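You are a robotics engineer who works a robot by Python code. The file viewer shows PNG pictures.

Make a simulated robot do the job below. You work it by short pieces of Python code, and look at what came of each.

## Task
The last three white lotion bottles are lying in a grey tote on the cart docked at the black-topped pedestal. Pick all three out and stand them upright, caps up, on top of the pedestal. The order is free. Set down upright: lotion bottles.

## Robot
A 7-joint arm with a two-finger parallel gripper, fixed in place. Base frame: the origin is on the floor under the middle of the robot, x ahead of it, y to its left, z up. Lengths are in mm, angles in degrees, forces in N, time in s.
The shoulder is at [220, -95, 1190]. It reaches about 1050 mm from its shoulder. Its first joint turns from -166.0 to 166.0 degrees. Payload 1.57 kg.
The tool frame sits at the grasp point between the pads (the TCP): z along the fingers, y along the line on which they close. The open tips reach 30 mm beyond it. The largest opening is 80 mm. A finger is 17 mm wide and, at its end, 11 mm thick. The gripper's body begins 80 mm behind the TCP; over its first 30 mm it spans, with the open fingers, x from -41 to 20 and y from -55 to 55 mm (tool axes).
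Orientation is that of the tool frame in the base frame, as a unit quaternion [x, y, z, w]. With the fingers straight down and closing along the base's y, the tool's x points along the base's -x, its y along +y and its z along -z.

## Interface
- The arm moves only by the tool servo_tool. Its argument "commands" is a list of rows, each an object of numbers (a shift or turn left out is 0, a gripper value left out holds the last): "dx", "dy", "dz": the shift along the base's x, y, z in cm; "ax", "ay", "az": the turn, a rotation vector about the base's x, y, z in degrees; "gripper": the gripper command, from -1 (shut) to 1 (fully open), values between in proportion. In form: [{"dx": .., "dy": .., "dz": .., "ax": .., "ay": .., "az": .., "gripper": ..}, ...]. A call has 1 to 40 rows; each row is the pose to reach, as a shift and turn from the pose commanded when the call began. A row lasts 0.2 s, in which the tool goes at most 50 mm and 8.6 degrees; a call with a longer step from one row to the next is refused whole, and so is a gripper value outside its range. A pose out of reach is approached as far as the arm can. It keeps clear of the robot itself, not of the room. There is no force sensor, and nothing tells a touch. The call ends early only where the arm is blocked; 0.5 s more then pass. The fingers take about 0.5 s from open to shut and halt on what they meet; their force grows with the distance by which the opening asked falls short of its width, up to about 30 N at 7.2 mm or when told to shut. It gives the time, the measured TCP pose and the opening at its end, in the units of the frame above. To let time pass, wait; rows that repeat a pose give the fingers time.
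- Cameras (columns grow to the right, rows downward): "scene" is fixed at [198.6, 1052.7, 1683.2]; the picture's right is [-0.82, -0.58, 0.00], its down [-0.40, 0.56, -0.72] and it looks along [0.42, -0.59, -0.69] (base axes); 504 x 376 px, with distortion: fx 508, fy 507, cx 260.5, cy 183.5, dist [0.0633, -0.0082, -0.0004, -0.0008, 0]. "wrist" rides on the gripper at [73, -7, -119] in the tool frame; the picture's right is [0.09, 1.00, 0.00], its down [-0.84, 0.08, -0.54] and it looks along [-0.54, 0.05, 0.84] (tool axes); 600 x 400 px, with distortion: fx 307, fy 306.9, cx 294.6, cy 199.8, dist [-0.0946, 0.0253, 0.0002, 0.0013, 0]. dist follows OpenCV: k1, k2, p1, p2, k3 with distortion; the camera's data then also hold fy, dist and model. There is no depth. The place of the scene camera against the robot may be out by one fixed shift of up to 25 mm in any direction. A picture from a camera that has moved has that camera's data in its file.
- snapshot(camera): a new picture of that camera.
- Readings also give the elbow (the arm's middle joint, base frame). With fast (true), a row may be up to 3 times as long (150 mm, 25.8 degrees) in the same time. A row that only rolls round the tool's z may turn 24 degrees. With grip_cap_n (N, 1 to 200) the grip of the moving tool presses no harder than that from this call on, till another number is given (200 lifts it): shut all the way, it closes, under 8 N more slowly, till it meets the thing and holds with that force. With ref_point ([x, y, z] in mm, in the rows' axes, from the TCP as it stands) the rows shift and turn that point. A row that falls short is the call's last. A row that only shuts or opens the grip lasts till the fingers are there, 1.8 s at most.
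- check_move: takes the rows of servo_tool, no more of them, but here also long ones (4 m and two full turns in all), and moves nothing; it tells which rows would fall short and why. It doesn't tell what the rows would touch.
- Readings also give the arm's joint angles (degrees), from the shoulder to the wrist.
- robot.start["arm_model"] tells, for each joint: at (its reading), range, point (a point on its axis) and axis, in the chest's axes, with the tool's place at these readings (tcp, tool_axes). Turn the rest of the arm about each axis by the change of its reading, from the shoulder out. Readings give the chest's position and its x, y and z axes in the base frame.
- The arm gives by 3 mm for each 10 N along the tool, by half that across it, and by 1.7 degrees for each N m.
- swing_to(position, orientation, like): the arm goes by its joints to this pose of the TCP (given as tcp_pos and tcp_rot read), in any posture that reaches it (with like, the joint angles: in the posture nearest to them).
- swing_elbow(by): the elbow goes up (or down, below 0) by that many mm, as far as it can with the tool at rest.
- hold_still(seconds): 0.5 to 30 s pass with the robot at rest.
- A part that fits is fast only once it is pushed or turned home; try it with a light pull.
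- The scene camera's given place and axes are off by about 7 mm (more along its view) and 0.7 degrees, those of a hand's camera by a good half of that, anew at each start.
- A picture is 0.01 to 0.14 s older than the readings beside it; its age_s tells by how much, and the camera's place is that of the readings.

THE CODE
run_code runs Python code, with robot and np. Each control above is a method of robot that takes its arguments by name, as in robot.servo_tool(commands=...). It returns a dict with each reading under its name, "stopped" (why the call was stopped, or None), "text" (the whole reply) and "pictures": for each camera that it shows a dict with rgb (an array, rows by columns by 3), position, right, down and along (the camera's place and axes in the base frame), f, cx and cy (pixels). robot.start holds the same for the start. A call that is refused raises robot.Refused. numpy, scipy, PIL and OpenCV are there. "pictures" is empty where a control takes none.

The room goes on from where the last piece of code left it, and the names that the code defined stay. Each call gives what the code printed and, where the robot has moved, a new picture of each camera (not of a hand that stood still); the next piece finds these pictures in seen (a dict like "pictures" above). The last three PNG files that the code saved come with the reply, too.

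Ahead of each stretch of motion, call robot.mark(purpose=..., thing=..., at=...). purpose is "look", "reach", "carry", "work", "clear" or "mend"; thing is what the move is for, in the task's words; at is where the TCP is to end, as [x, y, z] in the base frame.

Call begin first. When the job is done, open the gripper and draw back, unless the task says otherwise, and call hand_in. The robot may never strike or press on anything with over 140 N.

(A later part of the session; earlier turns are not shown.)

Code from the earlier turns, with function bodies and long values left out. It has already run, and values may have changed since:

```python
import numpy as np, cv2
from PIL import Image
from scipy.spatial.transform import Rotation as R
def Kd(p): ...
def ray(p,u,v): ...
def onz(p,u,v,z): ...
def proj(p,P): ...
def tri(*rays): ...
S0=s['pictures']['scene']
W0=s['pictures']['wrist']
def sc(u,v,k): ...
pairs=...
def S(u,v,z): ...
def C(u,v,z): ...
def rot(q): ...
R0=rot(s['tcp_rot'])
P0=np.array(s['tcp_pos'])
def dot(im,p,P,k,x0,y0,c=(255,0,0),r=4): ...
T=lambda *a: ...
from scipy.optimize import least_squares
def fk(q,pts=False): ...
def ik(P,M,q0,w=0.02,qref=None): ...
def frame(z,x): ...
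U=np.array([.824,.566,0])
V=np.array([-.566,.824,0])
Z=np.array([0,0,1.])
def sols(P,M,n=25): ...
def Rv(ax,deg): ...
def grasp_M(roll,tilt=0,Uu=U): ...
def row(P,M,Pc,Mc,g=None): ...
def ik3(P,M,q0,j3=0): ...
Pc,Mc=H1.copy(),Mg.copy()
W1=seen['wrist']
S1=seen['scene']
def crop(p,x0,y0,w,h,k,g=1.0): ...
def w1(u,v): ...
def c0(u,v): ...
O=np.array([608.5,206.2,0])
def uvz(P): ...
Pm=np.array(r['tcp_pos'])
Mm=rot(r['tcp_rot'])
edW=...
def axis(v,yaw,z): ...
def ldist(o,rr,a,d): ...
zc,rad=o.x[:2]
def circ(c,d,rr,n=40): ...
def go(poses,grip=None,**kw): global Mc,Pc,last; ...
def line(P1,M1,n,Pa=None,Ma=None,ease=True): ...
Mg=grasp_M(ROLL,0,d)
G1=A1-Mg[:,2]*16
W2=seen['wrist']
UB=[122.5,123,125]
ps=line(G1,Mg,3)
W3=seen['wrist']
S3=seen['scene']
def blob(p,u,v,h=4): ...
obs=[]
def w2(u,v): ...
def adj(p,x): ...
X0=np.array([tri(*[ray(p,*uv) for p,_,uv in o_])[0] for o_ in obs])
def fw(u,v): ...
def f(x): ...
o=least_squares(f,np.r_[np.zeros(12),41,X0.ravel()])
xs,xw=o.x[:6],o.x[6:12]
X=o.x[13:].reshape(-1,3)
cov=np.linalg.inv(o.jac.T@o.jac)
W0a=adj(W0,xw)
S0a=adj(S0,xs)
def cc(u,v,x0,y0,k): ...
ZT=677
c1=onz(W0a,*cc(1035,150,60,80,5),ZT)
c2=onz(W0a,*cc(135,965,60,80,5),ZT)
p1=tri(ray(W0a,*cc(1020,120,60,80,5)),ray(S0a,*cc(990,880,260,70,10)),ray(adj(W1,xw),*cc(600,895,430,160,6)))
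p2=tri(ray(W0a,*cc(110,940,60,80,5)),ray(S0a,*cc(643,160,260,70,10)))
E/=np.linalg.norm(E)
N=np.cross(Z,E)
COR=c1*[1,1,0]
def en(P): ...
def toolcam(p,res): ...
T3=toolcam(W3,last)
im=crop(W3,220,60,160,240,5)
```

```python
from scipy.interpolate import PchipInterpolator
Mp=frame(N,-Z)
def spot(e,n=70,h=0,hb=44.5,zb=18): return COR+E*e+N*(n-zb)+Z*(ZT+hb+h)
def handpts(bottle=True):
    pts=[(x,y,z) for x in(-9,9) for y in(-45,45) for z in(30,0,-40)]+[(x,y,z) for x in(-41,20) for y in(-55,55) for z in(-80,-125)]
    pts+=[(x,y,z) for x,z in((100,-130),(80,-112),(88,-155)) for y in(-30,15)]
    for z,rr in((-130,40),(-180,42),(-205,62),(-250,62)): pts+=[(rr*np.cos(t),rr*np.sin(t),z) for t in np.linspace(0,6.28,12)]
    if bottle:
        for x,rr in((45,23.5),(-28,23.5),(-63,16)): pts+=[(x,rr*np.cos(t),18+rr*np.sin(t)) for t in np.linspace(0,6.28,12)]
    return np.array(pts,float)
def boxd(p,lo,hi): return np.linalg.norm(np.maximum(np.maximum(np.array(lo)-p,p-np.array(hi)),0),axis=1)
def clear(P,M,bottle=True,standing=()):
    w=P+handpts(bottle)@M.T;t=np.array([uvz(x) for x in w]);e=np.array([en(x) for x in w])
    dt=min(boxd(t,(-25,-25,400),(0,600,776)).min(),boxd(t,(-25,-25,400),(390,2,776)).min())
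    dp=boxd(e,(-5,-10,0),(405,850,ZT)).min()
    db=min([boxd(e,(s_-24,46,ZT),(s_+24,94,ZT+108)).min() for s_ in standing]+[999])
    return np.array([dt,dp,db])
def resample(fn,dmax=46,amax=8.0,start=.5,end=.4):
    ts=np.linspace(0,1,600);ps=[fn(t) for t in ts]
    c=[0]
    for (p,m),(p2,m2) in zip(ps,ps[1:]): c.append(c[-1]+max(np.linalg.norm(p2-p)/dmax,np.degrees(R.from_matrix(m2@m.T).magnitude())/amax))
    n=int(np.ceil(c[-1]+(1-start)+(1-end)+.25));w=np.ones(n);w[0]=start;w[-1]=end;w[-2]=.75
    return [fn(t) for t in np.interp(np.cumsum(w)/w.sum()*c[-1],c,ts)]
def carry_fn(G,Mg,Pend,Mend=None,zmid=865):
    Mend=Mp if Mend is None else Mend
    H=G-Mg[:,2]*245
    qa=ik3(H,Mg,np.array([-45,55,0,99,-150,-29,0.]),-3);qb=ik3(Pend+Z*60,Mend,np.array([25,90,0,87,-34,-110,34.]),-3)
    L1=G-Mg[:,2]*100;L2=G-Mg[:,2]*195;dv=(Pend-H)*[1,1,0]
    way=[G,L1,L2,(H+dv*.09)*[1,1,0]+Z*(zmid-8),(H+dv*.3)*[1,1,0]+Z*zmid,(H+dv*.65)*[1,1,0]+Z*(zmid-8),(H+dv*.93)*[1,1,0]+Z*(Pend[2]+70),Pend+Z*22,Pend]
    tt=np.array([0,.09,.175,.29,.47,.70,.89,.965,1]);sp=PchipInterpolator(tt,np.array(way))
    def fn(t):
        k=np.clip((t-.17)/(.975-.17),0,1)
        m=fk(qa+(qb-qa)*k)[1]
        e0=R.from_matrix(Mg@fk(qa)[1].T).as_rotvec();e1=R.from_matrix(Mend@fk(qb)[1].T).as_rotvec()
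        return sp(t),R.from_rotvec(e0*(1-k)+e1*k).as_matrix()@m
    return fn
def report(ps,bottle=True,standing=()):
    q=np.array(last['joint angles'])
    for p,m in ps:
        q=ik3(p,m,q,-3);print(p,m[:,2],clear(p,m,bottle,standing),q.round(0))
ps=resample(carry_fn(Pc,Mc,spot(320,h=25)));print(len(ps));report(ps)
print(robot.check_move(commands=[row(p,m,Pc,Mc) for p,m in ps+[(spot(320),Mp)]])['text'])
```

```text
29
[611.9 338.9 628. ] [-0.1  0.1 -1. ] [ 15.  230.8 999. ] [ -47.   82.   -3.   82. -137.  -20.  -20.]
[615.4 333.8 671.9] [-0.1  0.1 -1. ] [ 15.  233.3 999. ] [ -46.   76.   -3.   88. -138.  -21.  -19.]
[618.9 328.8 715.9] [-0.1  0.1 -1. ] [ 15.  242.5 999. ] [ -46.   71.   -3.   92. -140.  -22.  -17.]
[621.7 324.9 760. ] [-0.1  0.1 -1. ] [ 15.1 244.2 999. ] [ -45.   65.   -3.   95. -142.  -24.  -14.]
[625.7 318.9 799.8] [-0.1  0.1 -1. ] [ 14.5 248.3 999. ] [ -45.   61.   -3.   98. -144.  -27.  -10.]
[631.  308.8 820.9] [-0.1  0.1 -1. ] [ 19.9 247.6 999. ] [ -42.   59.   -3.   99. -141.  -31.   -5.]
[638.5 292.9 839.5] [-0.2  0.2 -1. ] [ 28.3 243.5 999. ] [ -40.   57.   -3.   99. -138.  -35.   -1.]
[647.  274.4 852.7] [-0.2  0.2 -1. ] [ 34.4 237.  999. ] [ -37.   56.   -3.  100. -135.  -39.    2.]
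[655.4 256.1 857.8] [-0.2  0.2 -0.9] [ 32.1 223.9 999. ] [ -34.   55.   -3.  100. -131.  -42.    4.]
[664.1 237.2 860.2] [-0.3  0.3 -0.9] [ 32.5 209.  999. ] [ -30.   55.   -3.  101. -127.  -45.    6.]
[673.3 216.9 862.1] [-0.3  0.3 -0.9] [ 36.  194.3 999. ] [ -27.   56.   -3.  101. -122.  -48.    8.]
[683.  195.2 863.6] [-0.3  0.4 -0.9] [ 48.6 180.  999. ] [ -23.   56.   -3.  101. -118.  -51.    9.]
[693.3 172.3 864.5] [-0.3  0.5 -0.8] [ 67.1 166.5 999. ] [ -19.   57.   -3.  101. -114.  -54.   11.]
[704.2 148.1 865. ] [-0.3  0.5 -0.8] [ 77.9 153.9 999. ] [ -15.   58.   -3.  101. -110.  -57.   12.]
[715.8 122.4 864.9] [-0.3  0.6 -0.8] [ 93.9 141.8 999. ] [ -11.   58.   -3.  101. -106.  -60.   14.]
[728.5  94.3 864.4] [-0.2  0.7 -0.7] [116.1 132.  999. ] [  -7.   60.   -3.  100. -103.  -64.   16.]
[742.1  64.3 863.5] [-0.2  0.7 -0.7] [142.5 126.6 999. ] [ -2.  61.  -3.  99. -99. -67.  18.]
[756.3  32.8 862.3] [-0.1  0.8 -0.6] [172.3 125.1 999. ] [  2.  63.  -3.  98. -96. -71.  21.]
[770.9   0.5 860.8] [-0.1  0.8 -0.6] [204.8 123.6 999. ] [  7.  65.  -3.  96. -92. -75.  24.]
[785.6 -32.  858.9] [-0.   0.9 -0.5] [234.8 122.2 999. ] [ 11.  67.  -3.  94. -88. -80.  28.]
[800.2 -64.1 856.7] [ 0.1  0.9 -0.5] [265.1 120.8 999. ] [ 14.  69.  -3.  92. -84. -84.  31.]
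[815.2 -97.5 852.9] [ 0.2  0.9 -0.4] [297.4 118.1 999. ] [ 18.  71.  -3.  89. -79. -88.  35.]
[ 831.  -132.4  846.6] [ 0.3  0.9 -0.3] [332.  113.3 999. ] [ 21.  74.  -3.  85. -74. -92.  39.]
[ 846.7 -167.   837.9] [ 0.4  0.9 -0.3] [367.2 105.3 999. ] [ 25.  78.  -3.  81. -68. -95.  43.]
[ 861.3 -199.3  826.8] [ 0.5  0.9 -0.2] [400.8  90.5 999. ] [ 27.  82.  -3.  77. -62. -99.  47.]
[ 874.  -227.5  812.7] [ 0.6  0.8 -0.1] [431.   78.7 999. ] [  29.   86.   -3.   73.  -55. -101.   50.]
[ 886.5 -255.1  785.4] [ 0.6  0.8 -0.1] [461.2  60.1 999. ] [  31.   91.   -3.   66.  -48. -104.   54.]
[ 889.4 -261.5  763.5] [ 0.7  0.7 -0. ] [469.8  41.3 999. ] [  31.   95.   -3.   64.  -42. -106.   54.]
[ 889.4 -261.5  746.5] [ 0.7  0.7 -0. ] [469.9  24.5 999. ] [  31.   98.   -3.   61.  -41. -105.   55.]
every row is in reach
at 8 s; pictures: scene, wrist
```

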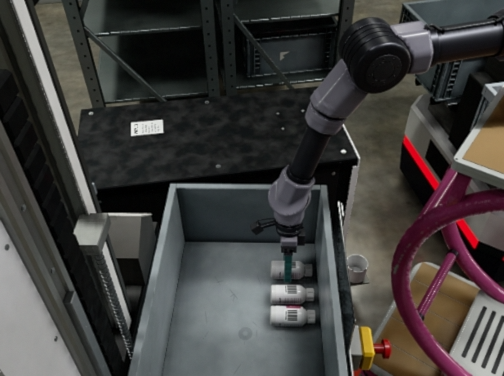

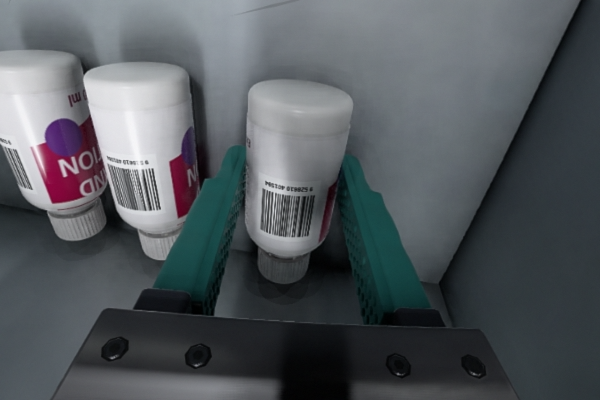

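```python
def with_drift(fn,amt=8):
    def g(t):
        p,m=fn(t);return p+U*amt*np.interp(t,[0,.02,.1,.3,.5],[0,0,1,1,0]),m
    return g
ps=resample(with_drift(carry_fn(Pc,Mc,spot(320,h=25))))
robot.mark(purpose="carry",thing="first lotion bottle",at=spot(320).tolist())
go(ps,grip=-1)
```

```text
t: 14.9
tcp_pos: [890.9, -262.4, 745.9]
tcp_rot: [-0.267, 0.654, 0.268, 0.655]
gripper_width: 0.2
joint angles: [43.1, 99.2, 18.1, 61.3, -71.2, -87.3, 45.6]
elbow: [537.4, -374.9, 1081.5]
joints allow a turn about the tool's z of: [120.0, -280.0]
chest position: [221.5, -1.5, 1188.9]
chest axes: [[1.0, 0.0, -0.0011], [0.0, 1.0, 0.0014], [0.0011, -0.0014, 1.0]]
stopped None err [ 1.5 -0.9 -0.6] [ 0.1 -0.  -0. ]
at 15 s; pictures: scene, wrist
```

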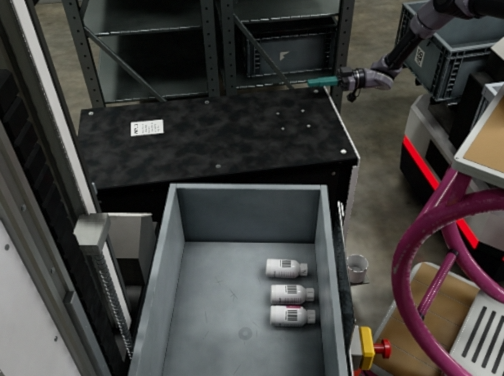

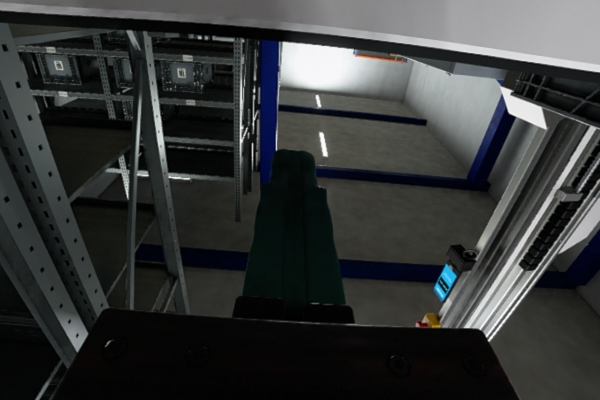

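```python
W4=seen['wrist'];S4=seen['scene'];res4=last
Image.fromarray(np.hstack([crop(S0,250,245,80,95,9),crop(S3,250,245,80,95,9),crop(S4,250,245,80,95,9)])).save('a.png')
Image.fromarray(np.vstack([crop(W1,195,130,200,60,8,.7),crop(W2,195,130,200,60,8,.7),crop(W3,195,130,200,60,8,.7),crop(W4,195,130,200,60,8,.4)])).save('b.png')
Image.fromarray(crop(W3,0,40,230,230,6)).save('c.png')
```

```text
at 15 s; pictures: b.png, c.png
```

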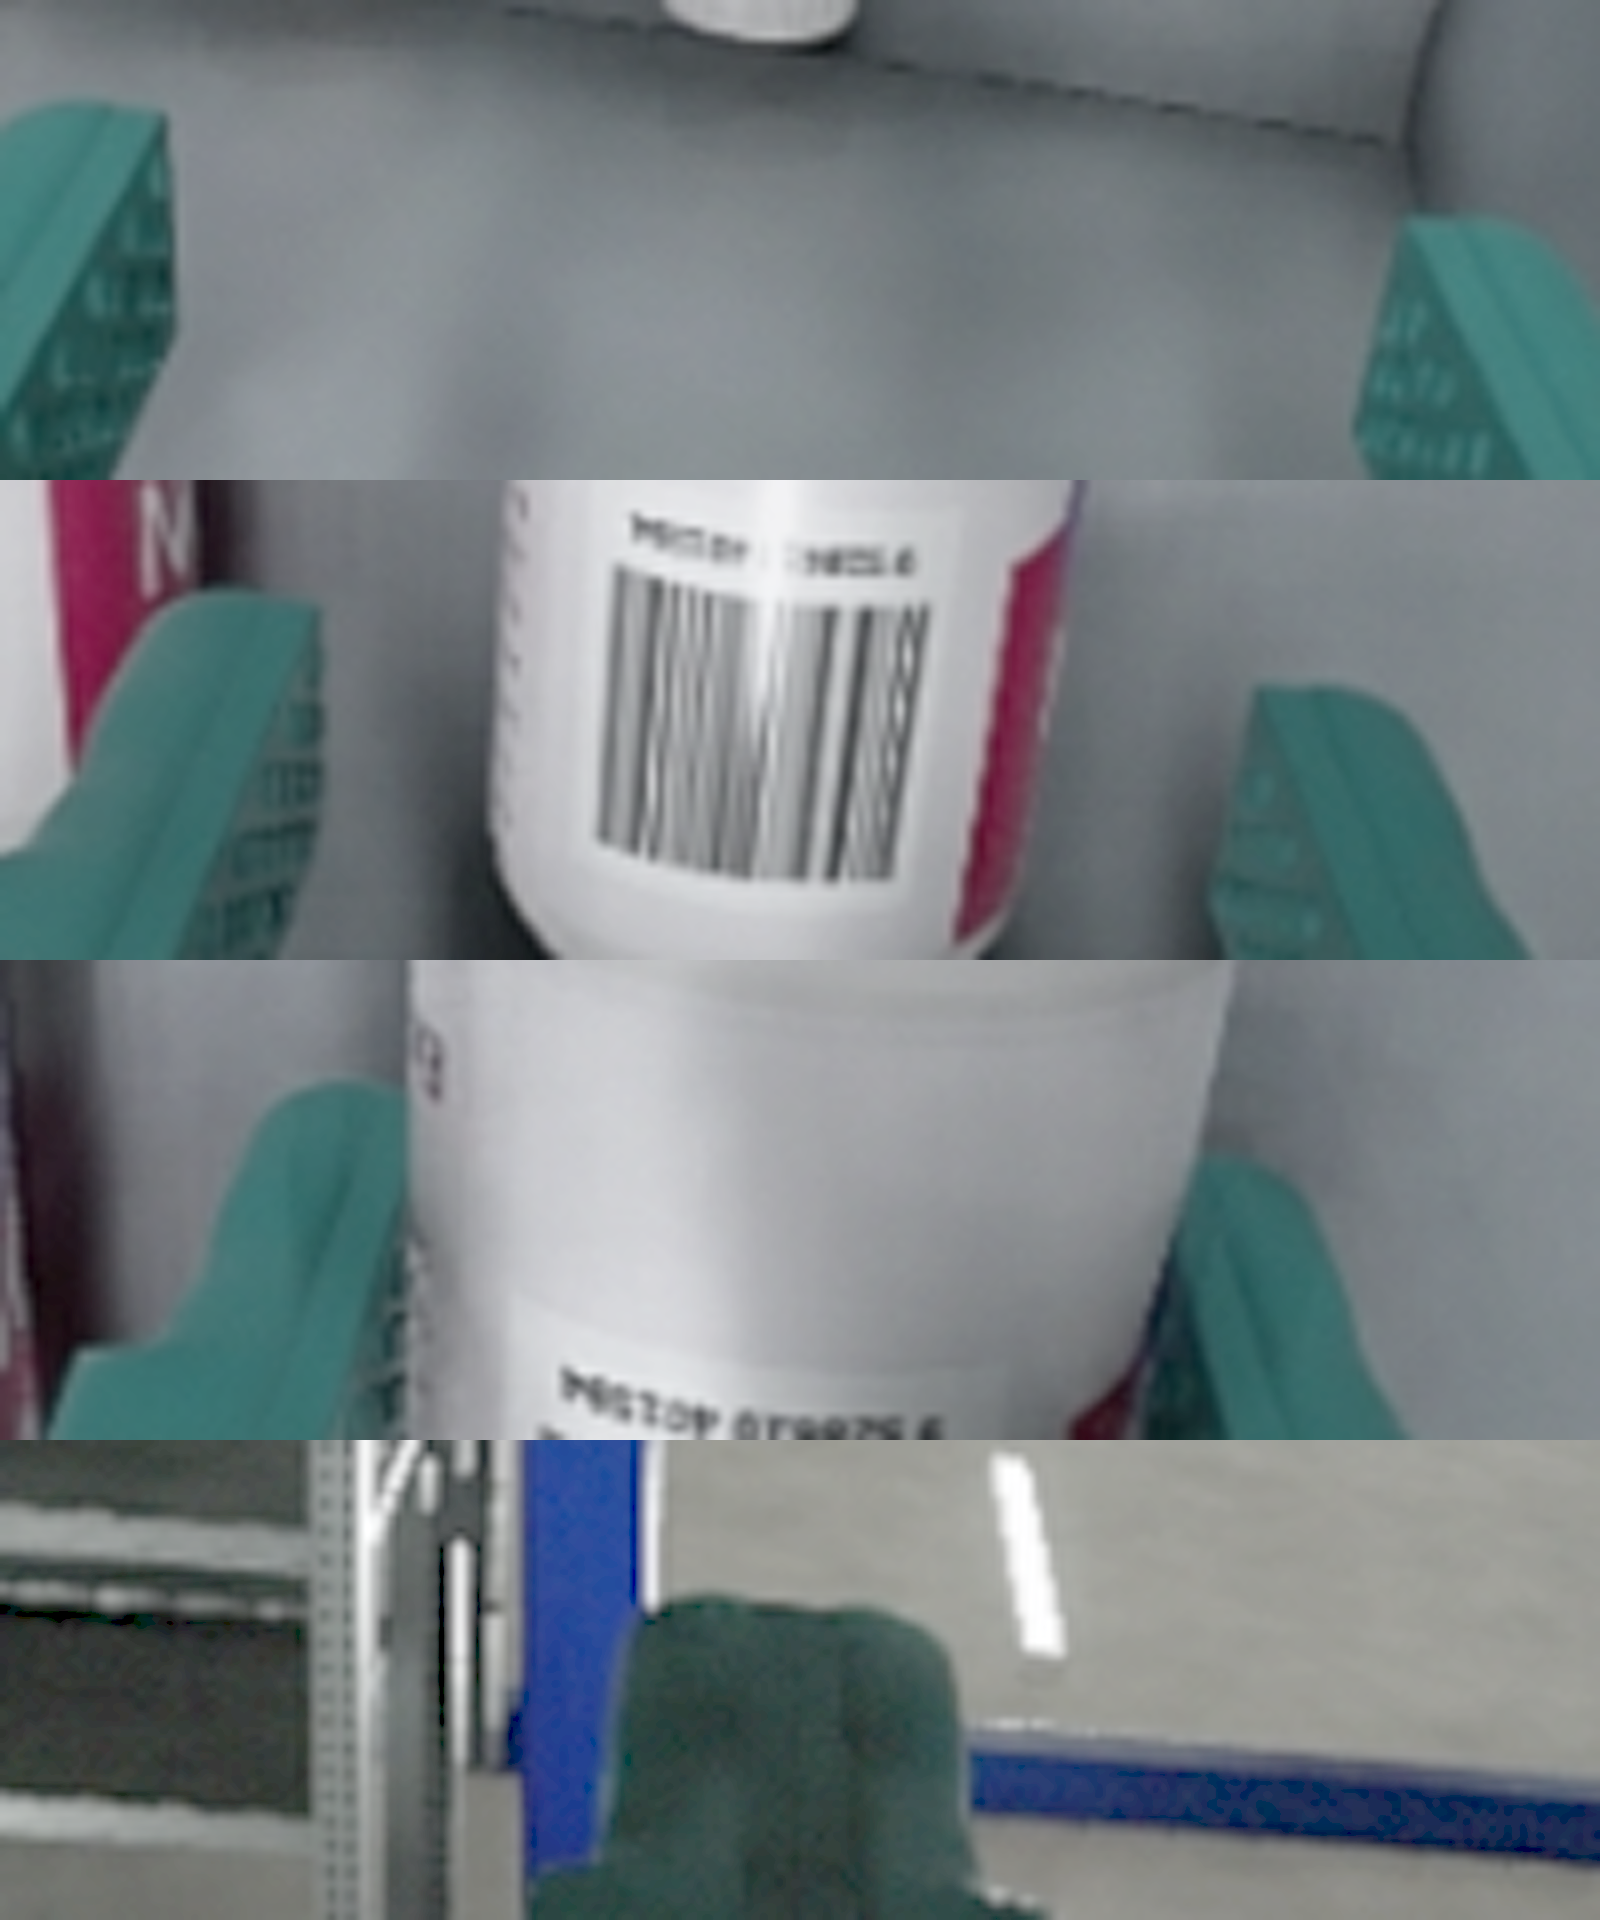

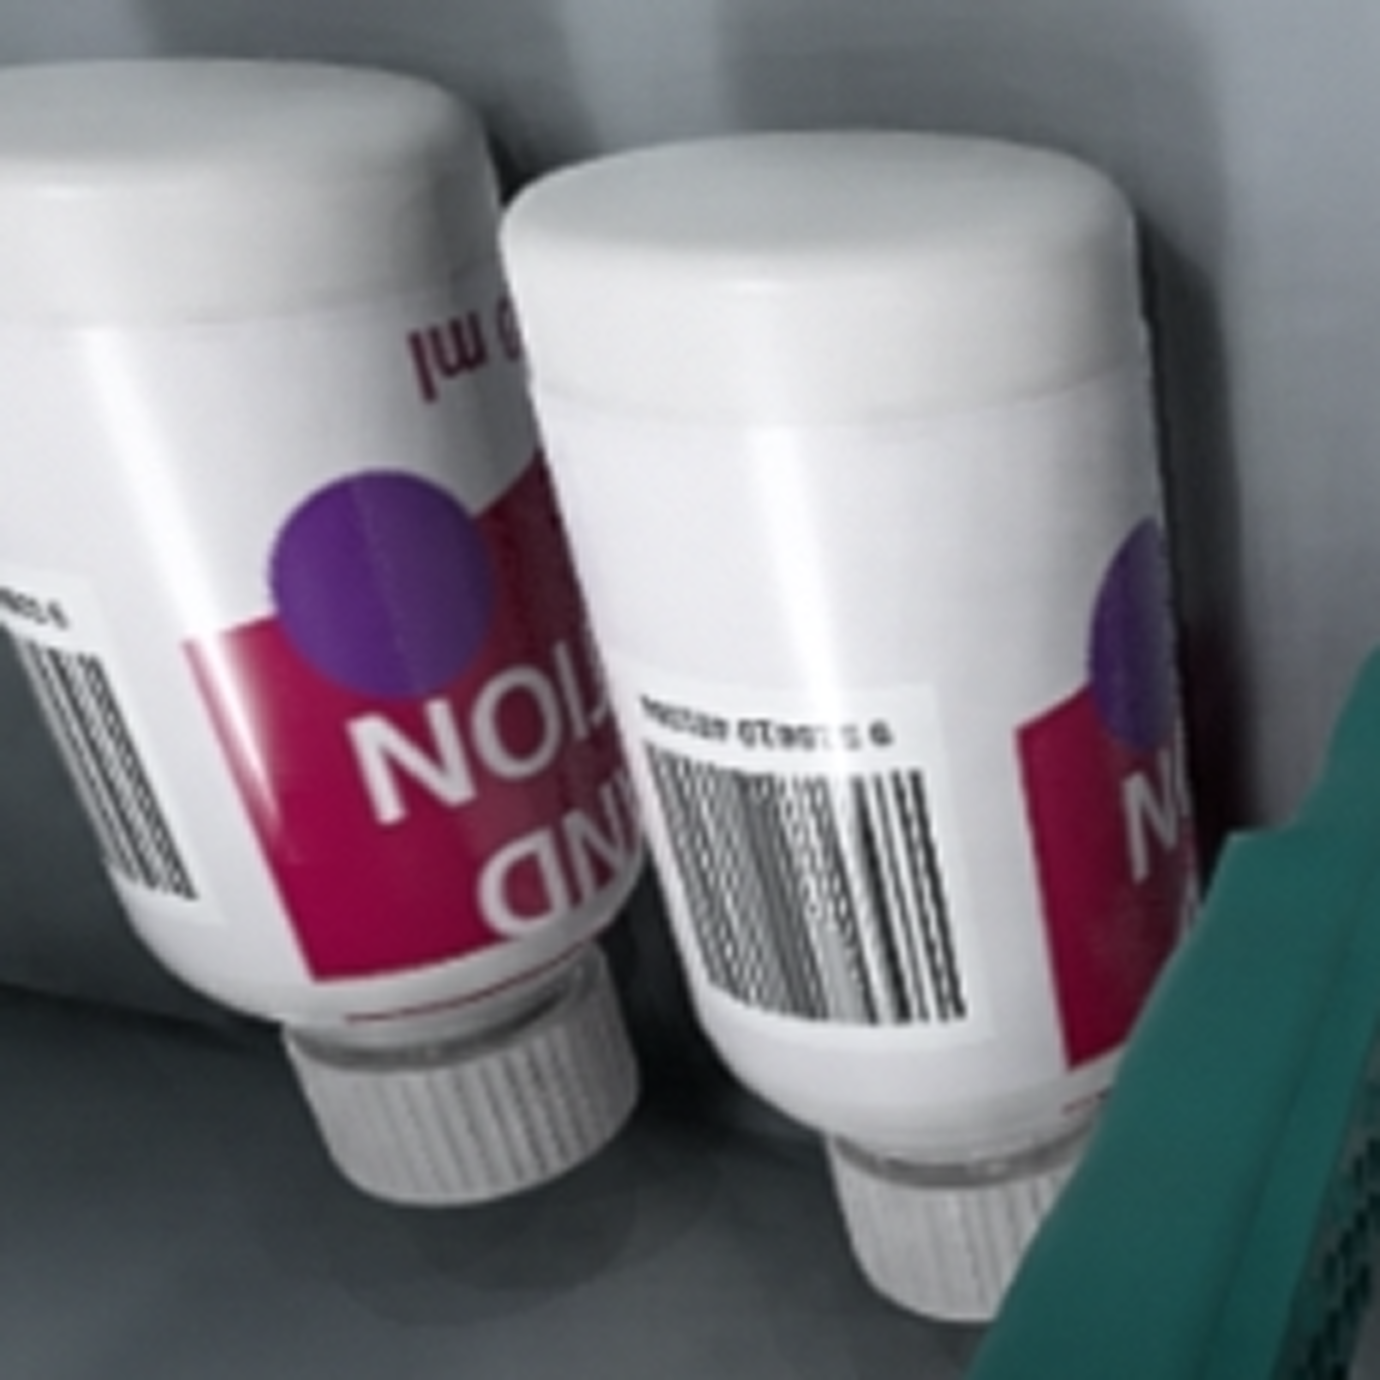

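```python
def w3(u,v): return cc(u,v,0,40,6)
F=[((462,368),(490,412),(646,742)),((470,495),(516,556),(712,995)),((585,377),(636,425),(922,768)),((587,502),(648,563),(966,1018)),((622,361),(681,408),(1016,732)),((254,326),(256,365),(182,642)),((268,505),(290,555),(312,981))]
for a,b,c in F:
    P,e=tri(ray(W1,*w1(*a)),ray(W2,*w2(*b)),ray(W3,*w3(*c)));print(uvz(P),np.round(e,1))
# silhouettes in three wrist views
ed2=[[(921,280),(913,450),(908,600),(1228,290),(1207,430),(1180,610)],[(445,250),(462,380),(490,540),(749,240),(753,330),(758,450)],[(100,200),(135,340),(175,480),(412,190),(430,310),(447,430)]]
ed3=[[],[(535,410),(600,640),(680,940),(1150,400),(1170,600),(1190,800)],[]]
def f(x):
    res=[]
    for i in range(3):
        a,d=axis(x[2+2*i],x[3+2*i],x[0])
        res+=[.5*(ldist(*ray(W1,*w1(*e)),a,d)-x[1]) for e in edW[i]]
        res+=[ldist(*ray(W2,*w2(*e)),a,d)-x[1] for e in ed2[i]]
        res+=[ldist(*ray(W3,*w3(*e)),a,d)-x[1] for e in ed3[i]]
    return res
o=least_squares(f,[591,24,114,0,189,0,252,0]);print(o.x,np.abs(o.fun).max())
# fingertip in the nominal tool frame, from the gap change 80 -> 60
def tc(p,Pt,Mt):
    q=dict(p);q['position']=Mt.T@(q['position']-Pt)
    for k_ in('right','down','along'):q[k_]=Mt.T@q[k_]
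    return q
TN=tc(W1,Pm,Mm)
for a,b,sg in(((166,114),(322,609-480),-1),((1405,217),(1257,688-480),1)):
    o1,r1=ray(TN,*cc(*a,195,130,8));o2,r2=ray(TN,*cc(*b,195,130,8))
    print(tri((o1,r1),(o2+np.array([0,sg*10,0]),r2)), o1+r1*(30-o1[2])/r1[2],o2+r2*(30-o2[2])/r2[2])
Image.fromarray(np.hstack([crop(S0,255,245,70,90,7),crop(S3,255,245,70,90,7),crop(S4,255,245,70,90,7)])).save('a.png')
```

```text
[ 82.8 201.  609.4] [0.7 0.5 0.5]
[ 58.8 199.7 610.4] [0.7 0.3 0.9]
[ 83.3 177.1 608.1] [0.8 0.4 0.7]
[ 59.8 176.7 608.5] [0.9 0.4 0.7]
[ 86.2 170.6 605.2] [0.4 0.1 0.4]
[ 86.7 241.7 611.2] [0.5 1.  0.9]
[ 52.7 242.5 611.2] [1.1 0.5 0.7]
[590.7  23.3 112.9   0.3 189.2   0.8 250.1  -0.7] 0.6070345653977149
(array([ 10.1, -39.7,  25.2]), [np.float64(0.08834544851105688), np.float64(0.08834544851104704)]) [  8.1 -40.8  30. ] [  7.9 -30.5  30. ]
(array([ 8.9, 41.3, 28.2]), [np.float64(0.14962290162452374), np.float64(0.14962290162453548)]) [ 8.2 41.9 30. ] [ 7.9 31.8 30. ]
at 15 s; pictures: a.png
```

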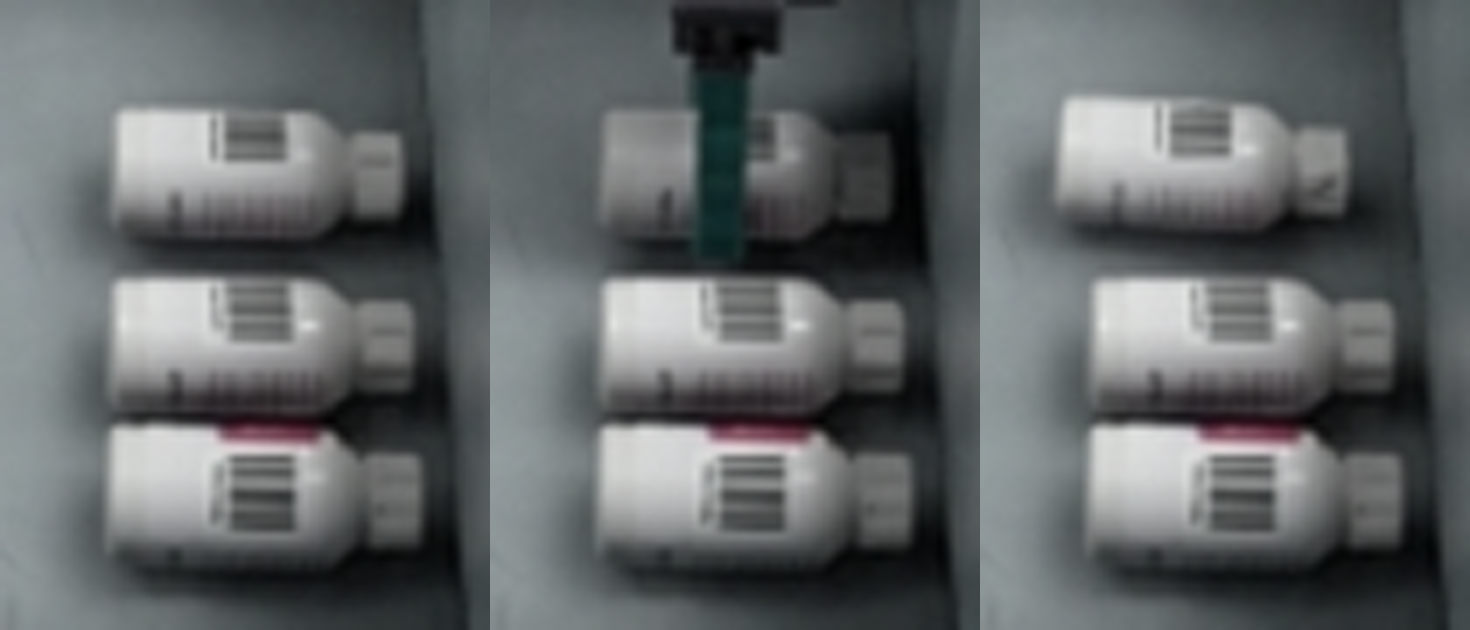

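```python
zc=590.5;BV=np.array([112.9,189.2,250.1]);BY=np.array([.3,.8,-.7])
def s7(u,v): return uvz(onz(S0,*cc(u,v,255,245,7),zc))
b0,c0_=s7(113,173),s7(403,176);b1,c1_=s7(79,158),s7(368,172);print(b0,c0_,b1,c1_)
yaw=lambda b,c:np.degrees(np.arctan2(b[1]-c[1],b[0]-c[0]))
y1=yaw(b1,c1_)-yaw(b0,c0_)+.3;base1=np.array([122.5,112.9+.2,zc])+(b1-b0);print(y1,base1)
def W_(t): return O+U*t[0]+V*t[1]+Z*t[2]
ROLL=2;HB=47
d=Rv(Z,y1)@U;A1=W_(base1)-d*HB;Mg=grasp_M(ROLL,0,d);G1=A1-Mg[:,2]*9
def back_fn(G,Mg,Pstart,Mstart,stop=60):
    fn=carry_fn(G,Mg,Pstart,Mstart)
    ts=np.linspace(0,.1,200);t0=ts[np.argmin([abs(np.linalg.norm(fn(t)[0]-G)-stop) for t in ts])]
    return lambda t:fn(1-(1-t0)*t)
ps=resample(back_fn(G1,Mg,Pc,Mc));print(len(ps));report(ps,False)
print(robot.check_move(commands=[row(p,m,Pc,Mc) for p,m in ps+[(G1,Mg)]])['text'])
```

```text
[123.6 113.3 590.5] [ 14.3 113.3 590.5] [136.5 106.4 590.5] [ 27.4 111.6 590.5]
-2.408895063814339 [135.4 106.3 590.5]
28
[ 889.4 -261.5  766. ] [ 0.7  0.7 -0. ] [469.5  51.3 999. ] [  31.   95.   -3.   64.  -43. -105.   55.]
[ 883.5 -248.2  793.6] [ 0.6  0.8 -0.1] [453.5  64.7 999. ] [  30.   90.   -3.   67.  -51. -104.   55.]
[ 871.2 -220.3  816.1] [ 0.5  0.8 -0.1] [423.4  79.8 999. ] [  29.   85.   -3.   72.  -59. -101.   53.]
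[ 858.8 -192.2  828.5] [ 0.4  0.9 -0.2] [393.8  91.1 999. ] [ 26.  81.  -3.  76. -66. -99.  51.]
[ 844.5 -159.8  838.8] [ 0.3  0.9 -0.3] [360.6 105.9 999. ] [ 24.  78.  -3.  79. -72. -96.  48.]
[ 829.2 -125.2  847. ] [ 0.2  0.9 -0.3] [326.1 122.5 999. ] [ 21.  75.  -3.  83. -78. -92.  45.]
[813.8 -90.2 852.9] [ 0.1  0.9 -0.4] [291.9 137.9 999. ] [ 17.  72.  -3.  86. -83. -89.  43.]
[798.9 -56.5 856.7] [-0.   0.9 -0.5] [259.8 152.9 999. ] [ 13.  69.  -3.  89. -89. -85.  40.]
[784.5 -23.8 858.8] [-0.1  0.8 -0.5] [229.7 153.2 999. ] [  9.  67.  -3.  91. -93. -81.  38.]
[769.8   9.4 860.6] [-0.2  0.8 -0.6] [200.  153.2 999. ] [  5.  65.  -3.  93. -98. -77.  35.]
[755.1  42.6 862.2] [-0.2  0.7 -0.6] [171.5 153.9 999. ] [   0.   63.   -3.   94. -102.  -73.   33.]
[740.8  75.2 863.4] [-0.3  0.6 -0.7] [144.9 158.7 999. ] [  -5.   62.   -3.   95. -107.  -69.   32.]
[727.  106.4 864.3] [-0.3  0.6 -0.7] [120.9 166.9 999. ] [  -9.   60.   -3.   96. -111.  -66.   30.]
[714.  135.8 864.9] [-0.4  0.5 -0.8] [ 96.5 177.  999. ] [ -14.   59.   -3.   97. -115.  -62.   29.]
[702.1 162.8 865. ] [-0.4  0.4 -0.8] [ 76.6 187.7 999. ] [ -18.   58.   -3.   97. -119.  -59.   29.]
[690.8 188.3 864.6] [-0.4  0.3 -0.9] [ 65.4 198.8 999. ] [ -23.   58.   -3.   97. -124.  -56.   28.]
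[680.1 212.7 863.7] [-0.4  0.3 -0.9] [ 58.4 210.1 999. ] [ -27.   57.   -3.   97. -129.  -53.   27.]
[669.9 235.8 862.3] [-0.3  0.2 -0.9] [ 50.4 221.4 999. ] [ -31.   57.   -3.   96. -133.  -51.   26.]
[660.4 257.2 860.4] [-0.3  0.2 -0.9] [ 47.7 232.3 999. ] [ -34.   56.   -3.   96. -138.  -48.   25.]
[651.8 276.8 858. ] [-0.2  0.1 -1. ] [ 45.8 242.6 999. ] [ -38.   56.   -3.   96. -143.  -45.   24.]
[643.5 295.4 853.2] [-0.2  0.1 -1. ] [ 43.6 251.8 999. ] [ -41.   57.   -3.   96. -147.  -42.   22.]
[635.  314.8 839.3] [-0.1  0.  -1. ] [ 42.2 258.6 999. ] [ -44.   58.   -3.   95. -152.  -38.   20.]
[627.8 330.9 819.2] [-0.1  0.  -1. ] [ 47.3 262.  999. ] [ -47.   60.   -3.   94. -156.  -33.   17.]
[624.  339.2 796.4] [-0.  0. -1.] [ 54.6 260.1 999. ] [ -48.   62.   -3.   94. -160.  -28.   12.]
[622.9 340.9 756.4] [-0.  0. -1.] [ 55.6 251.3 999. ] [ -49.   67.   -3.   92. -161.  -25.   10.]
[622.3 341.9 711.4] [-0.  0. -1.] [ 45.5 247.8 999. ] [ -49.   72.   -3.   88. -160.  -23.    8.]
[621.7 342.8 677.7] [-0.  0. -1.] [ 44.6 245.9 999. ] [ -49.   76.   -3.   85. -159.  -22.    7.]
[621.4 343.4 659.7] [-0.  0. -1.] [ 44.2 241.4 999. ] [ -49.   78.   -3.   83. -159.  -21.    7.]
every row is in reach
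at 15 s; pictures: scene, wrist
```

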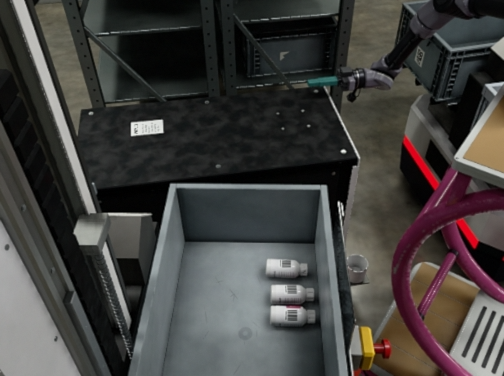

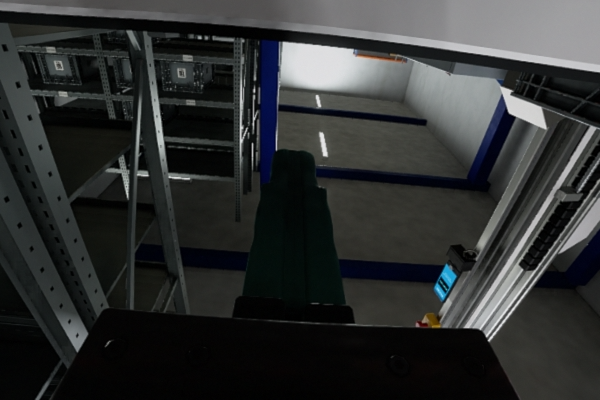

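```python
im=crop(W4,150,0,400,110,4,.45)
W4a=adj(W4,xw)
for z,c in((670,(0,255,0)),(677,(255,0,0)),(684,(0,255,255))):
    dot(im,W4a,[COR+E*e+N*0+Z*z for e in range(260,380,4)],4,150,0,c,2)
Image.fromarray(im).save('a.png');print(en(W4a['position']))
for u in (300,320,340,480): print(u,W4['rgb'][20:80,u].mean(1).astype(int))
```

```text
[329.3 -64.9 674.1]
300 [111 110 110 122 141 143 145 145 147 153 154 113  40  21  26  25  26  27
  30  34  36  34  66 176 242 246 244 243 244 246 246 246 246 245 245 246
 245 245 247 247 247 247 246 247 246 247 247 246 246 245 247 246 247 247
 248 246 247 245 244 242]
320 [128 128 128 128 128 139 160 161 159 159 158 160 160 100  37  25  31  32
  35  36  38  40  45  45  73 178 241 246 246 246 247 246 246 246 246 247
 245 247 245 246 246 246 246 246 246 247 247 246 247 247 246 246 247 246
 247 247 248 247 247 247]
340 [138 139 139 138 138 137 136 140 169 171 170 170 170 171 171 138  51  22
  29  30  31  34  36  39  43  44  45 112 235 247 244 244 244 244 244 247
 246 246 245 247 246 247 246 247 246 248 247 246 246 246 245 245 245 246
 243 243 244 243 242 240]
480 [165 164 165 165 165 165 165 165 166 165 166 165 166 167 167 168 167 167
 167 168 168 167 167 167 167 166 174 220 221 220 219 219 220 221 123  36
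  25  29  28  29  28  27  29  28  26  45  91 107 106 106 106 107 108 110
 108 107 119 161 176 176]
at 15 s; pictures: a.png
```

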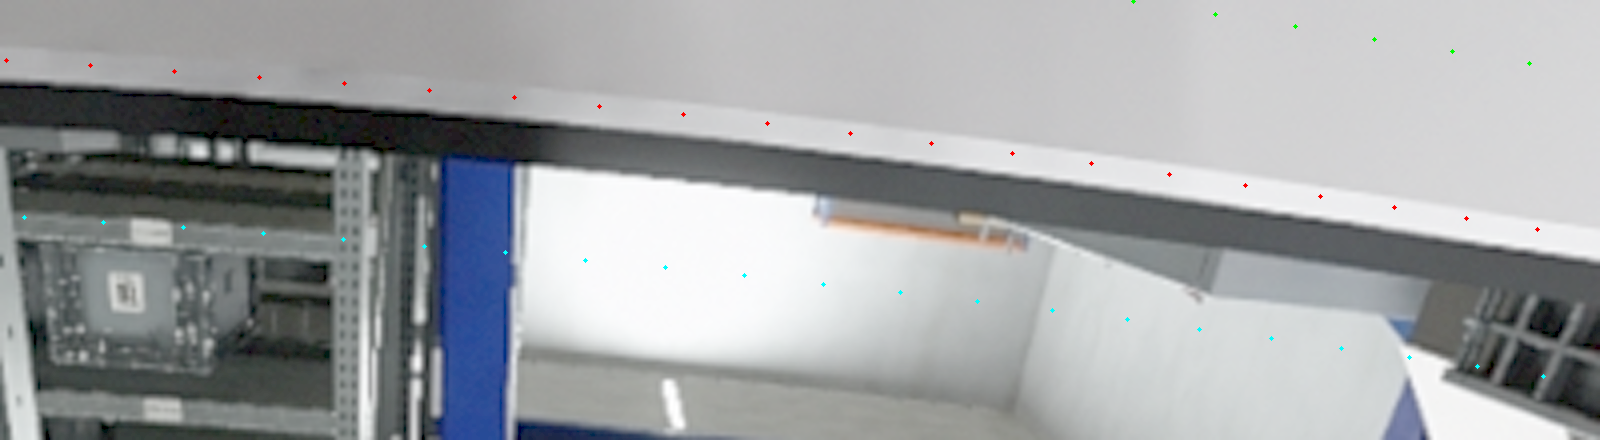

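```python
ZT=679.7
robot.mark(purpose="mend",thing="first lotion bottle, slipped back into the tote",at=G1.tolist())
go(ps,grip=.55)
W5=seen['wrist']
def overlay(p,bots,x0=30,y0=20,w=400,h=240,k=4):
    im=crop(p,x0,y0,w,h,k)
    for b,d in bots:
        for l,rr in ((0,rad),(72,rad),(107.5,16)): dot(im,p,circ(b-d*l,d,rr),k,x0,y0,r=2)
    Image.fromarray(im).save('a.png')
bots=[(W_(base1),d)]+[(axis(BV[i],BY[i],zc)[0]+axis(BV[i],BY[i],zc)[1]*(UB[i]-80),axis(BV[i],BY[i],zc)[1]) for i in (1,2)]
overlay(W5,bots)
```

```text
t: 21.6
tcp_pos: [621.8, 343.0, 659.3]
tcp_rot: [0.962, 0.274, -0.007, -0.015]
gripper_width: 61.4
joint angles: [-54.5, 78.9, -11.0, 83.7, -136.5, -24.4, -8.7]
elbow: [477.0, 252.6, 1234.4]
joints allow a turn about the tool's z of: [190.0, -180.0]
chest position: [221.5, 2.1, 1189.6]
chest axes: [[1.0, 0.0, -0.001], [0.0, 1.0, -0.0006], [0.001, 0.0006, 1.0]]
stopped None err [ 0.4 -0.4 -0.4] [-0.3  0.2 -0.3]
at 22 s; pictures: scene, wrist, a.png
```

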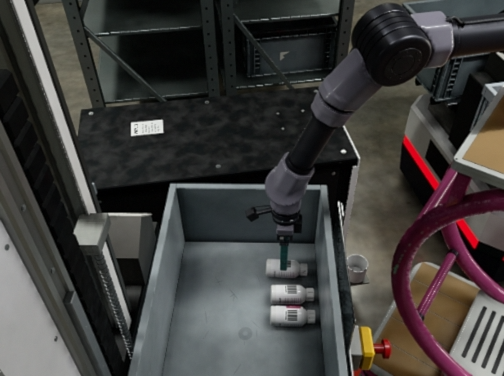

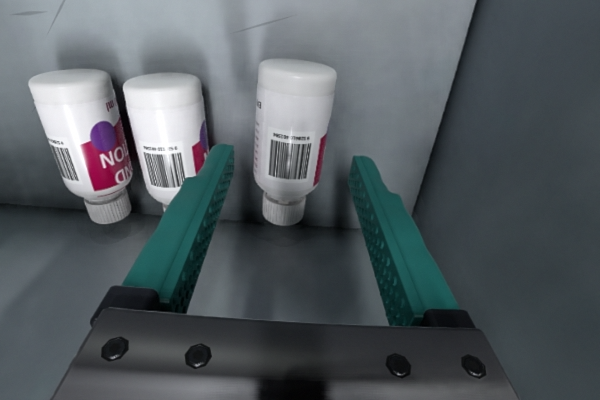

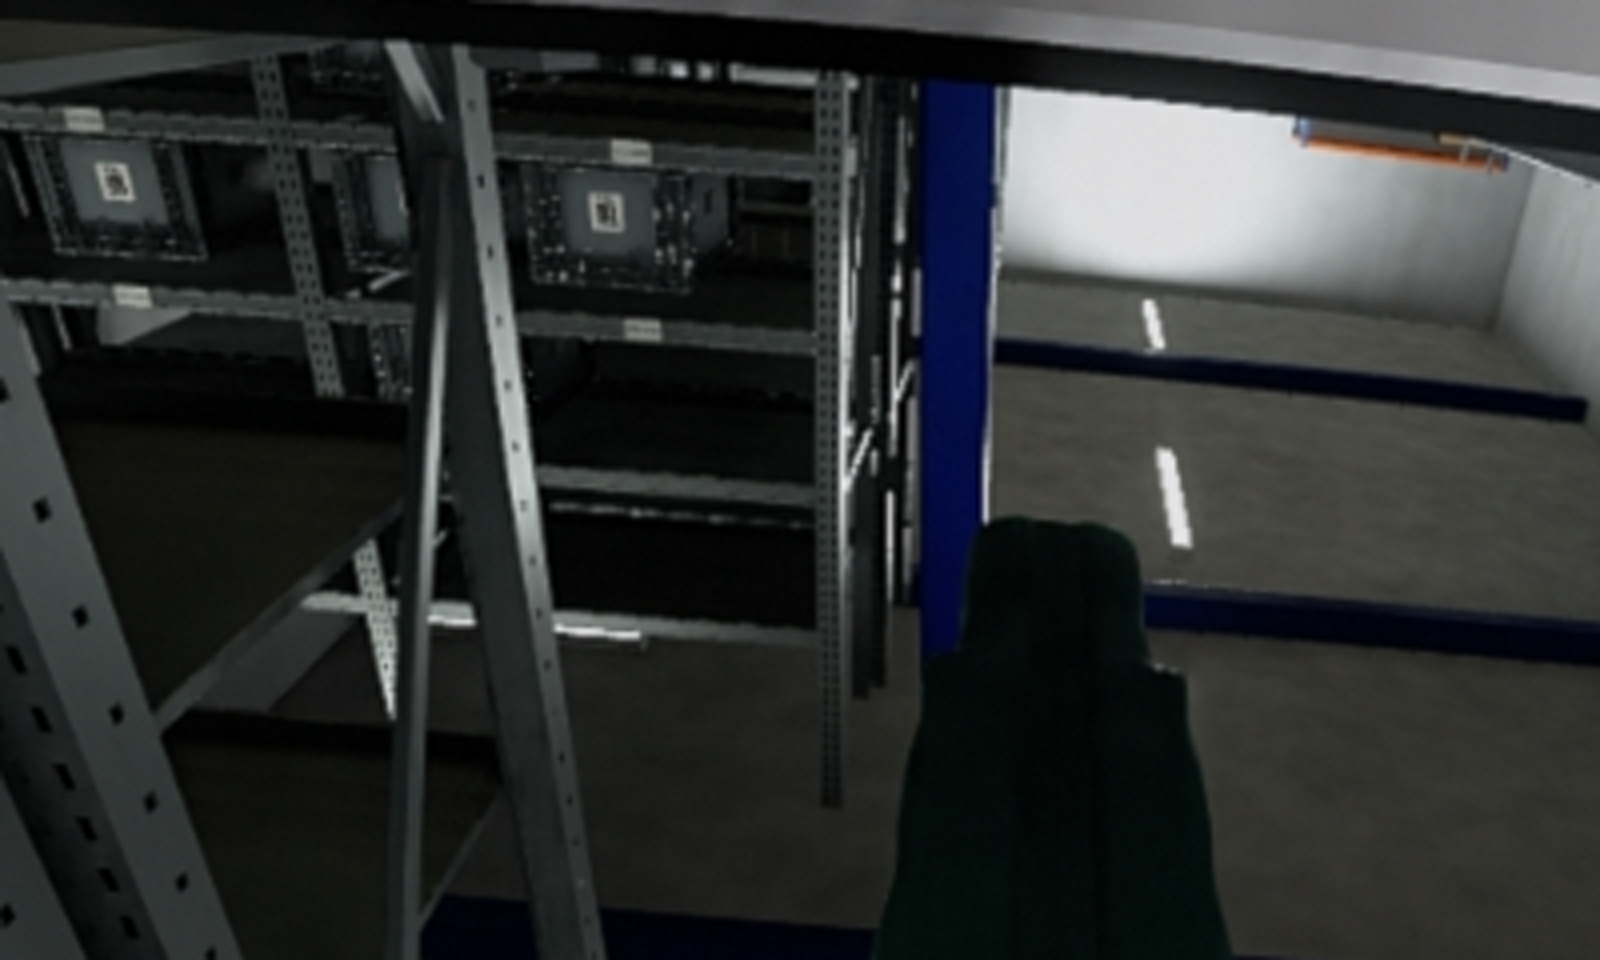

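```python
W5=seen['wrist'];overlay(W5,bots,x0=10,y0=30,w=420,h=220);print(last['pictures'].keys())
print([uvz(onz(W5,*e,zc-rad)) for e in [(30,206),(240,221),(340,228)]])
```

```text
dict_keys([])
[array([  2.1, 350.3, 567.1]), array([  0.6, 151.3, 567.1]), array([ -0.7,  63.8, 567.1])]
at 22 s; pictures: a.png
```

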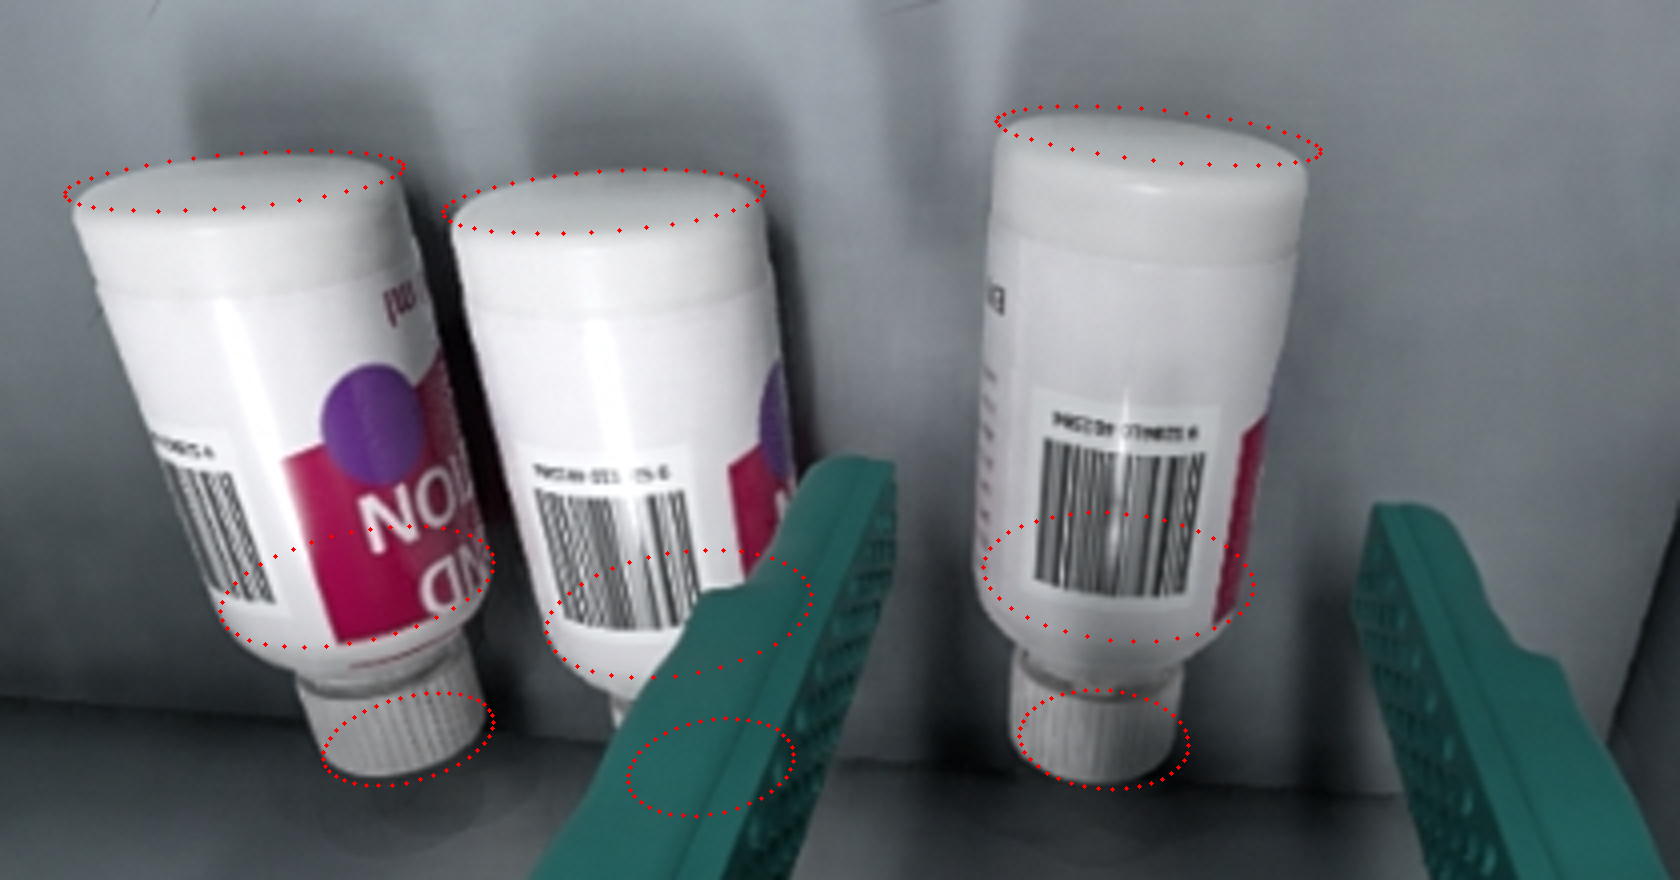

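```python
A1=A1+V*1.2-U*.7;G1=A1-Mg[:,2]*6.5
ps=line(G1,Mg,3)
go(ps+[ps[-1]]*2,grip=[.55,.55,.55,.55,-1],grip_cap_n=200)
```

```text
t: 23.9
tcp_pos: [617.1, 345.3, 596.1]
tcp_rot: [0.961, 0.276, -0.003, -0.016]
gripper_width: 44.3
joint angles: [-54.7, 86.8, -10.9, 76.4, -135.0, -23.4, -9.1]
elbow: [482.4, 256.5, 1174.9]
joints allow a turn about the tool's z of: [190.0, -180.0]
chest position: [221.5, 2.1, 1189.6]
chest axes: [[1.0, 0.0, -0.001], [0.0, 1.0, -0.0007], [0.001, 0.0007, 1.0]]
stopped None err [-1.8 -0.5 -0.9] [-0.  -0.2 -0. ]
at 24 s; pictures: scene, wrist
```

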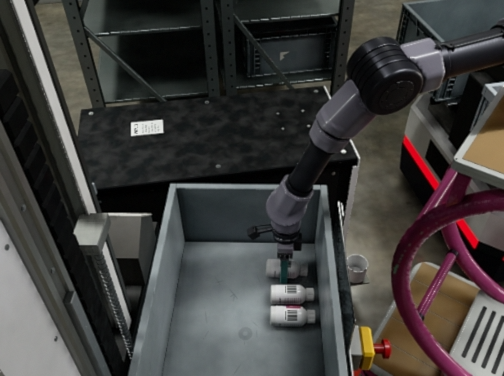

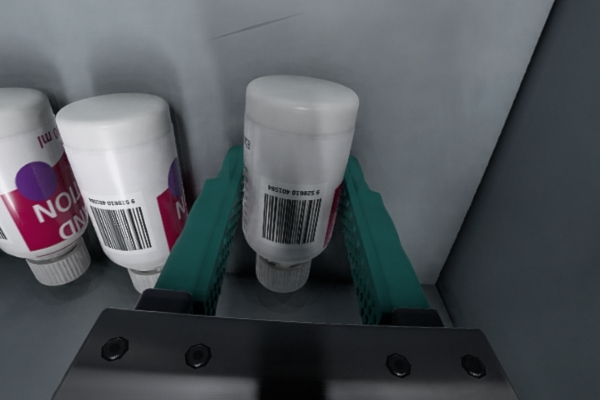

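```python
W6=seen['wrist'];res6=last
robot.mark(purpose="carry",thing="first lotion bottle",at=spot(320,hb=47,zb=6).tolist())
go([(G1-Mg[:,2]*h,Mg) for h in (5,17,35,52,60)],grip=-1)
```

```text
t: 25.3
tcp_pos: [619.3, 344.0, 658.3]
tcp_rot: [0.961, 0.276, -0.004, -0.016]
gripper_width: 44.3
joint angles: [-54.5, 79.0, -10.5, 83.9, -137.3, -23.5, -8.5]
elbow: [476.2, 254.1, 1234.8]
joints allow a turn about the tool's z of: [190.0, -180.0]
chest position: [221.5, 2.1, 1189.6]
chest axes: [[1.0, 0.0, -0.001], [0.0, 1.0, -0.0006], [0.001, 0.0006, 1.0]]
stopped None err [-0.8 -0.   1.3] [-0.1 -0.1 -0. ]
at 25 s; pictures: scene, wrist
```

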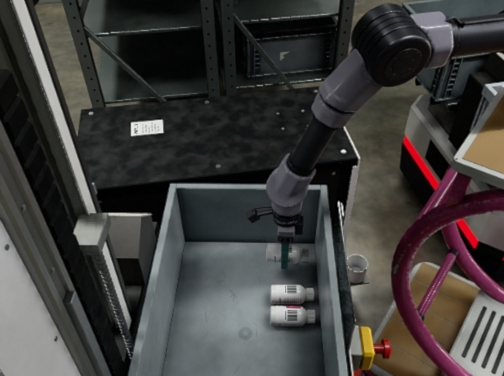

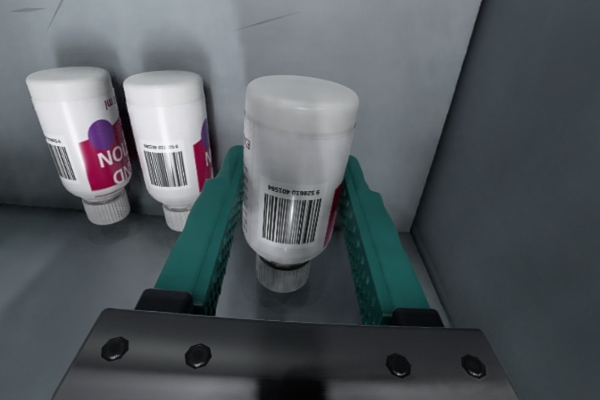

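```python
W7=seen['wrist']
def seat(p,hb,zb,yb=0,pitch=0,name='a.png'):
    q=dict(TN);q['rgb']=p['rgb'];im=crop(q,220,55,160,250,5,.8)
    dd=Rv([0,1,0],pitch)@np.array([1.,0,0]);c=np.array([0,yb,zb])
    for l,rr in ((hb,20.5),(hb-3,23.0),(hb-72,23.3),(hb-106,15.5)): dot(im,q,circ(c+dd*l,dd,rr,60),5,220,55,r=2)
    Image.fromarray(im).save(name)
seat(W7,48,5.5,-1)
print(np.abs(W7['rgb'][80:280,260:340].astype(int)-W6['rgb'][80:280,260:340]).mean())
print(cv2.phaseCorrelate(W6['rgb'][170:260,255:335].mean(2),W7['rgb'][170:260,255:335].mean(2)))
```

```text
20.47404166666667
((-0.015853331118854896, -0.05466031720003173), 0.7518020201765021)
at 25 s; pictures: a.png
```

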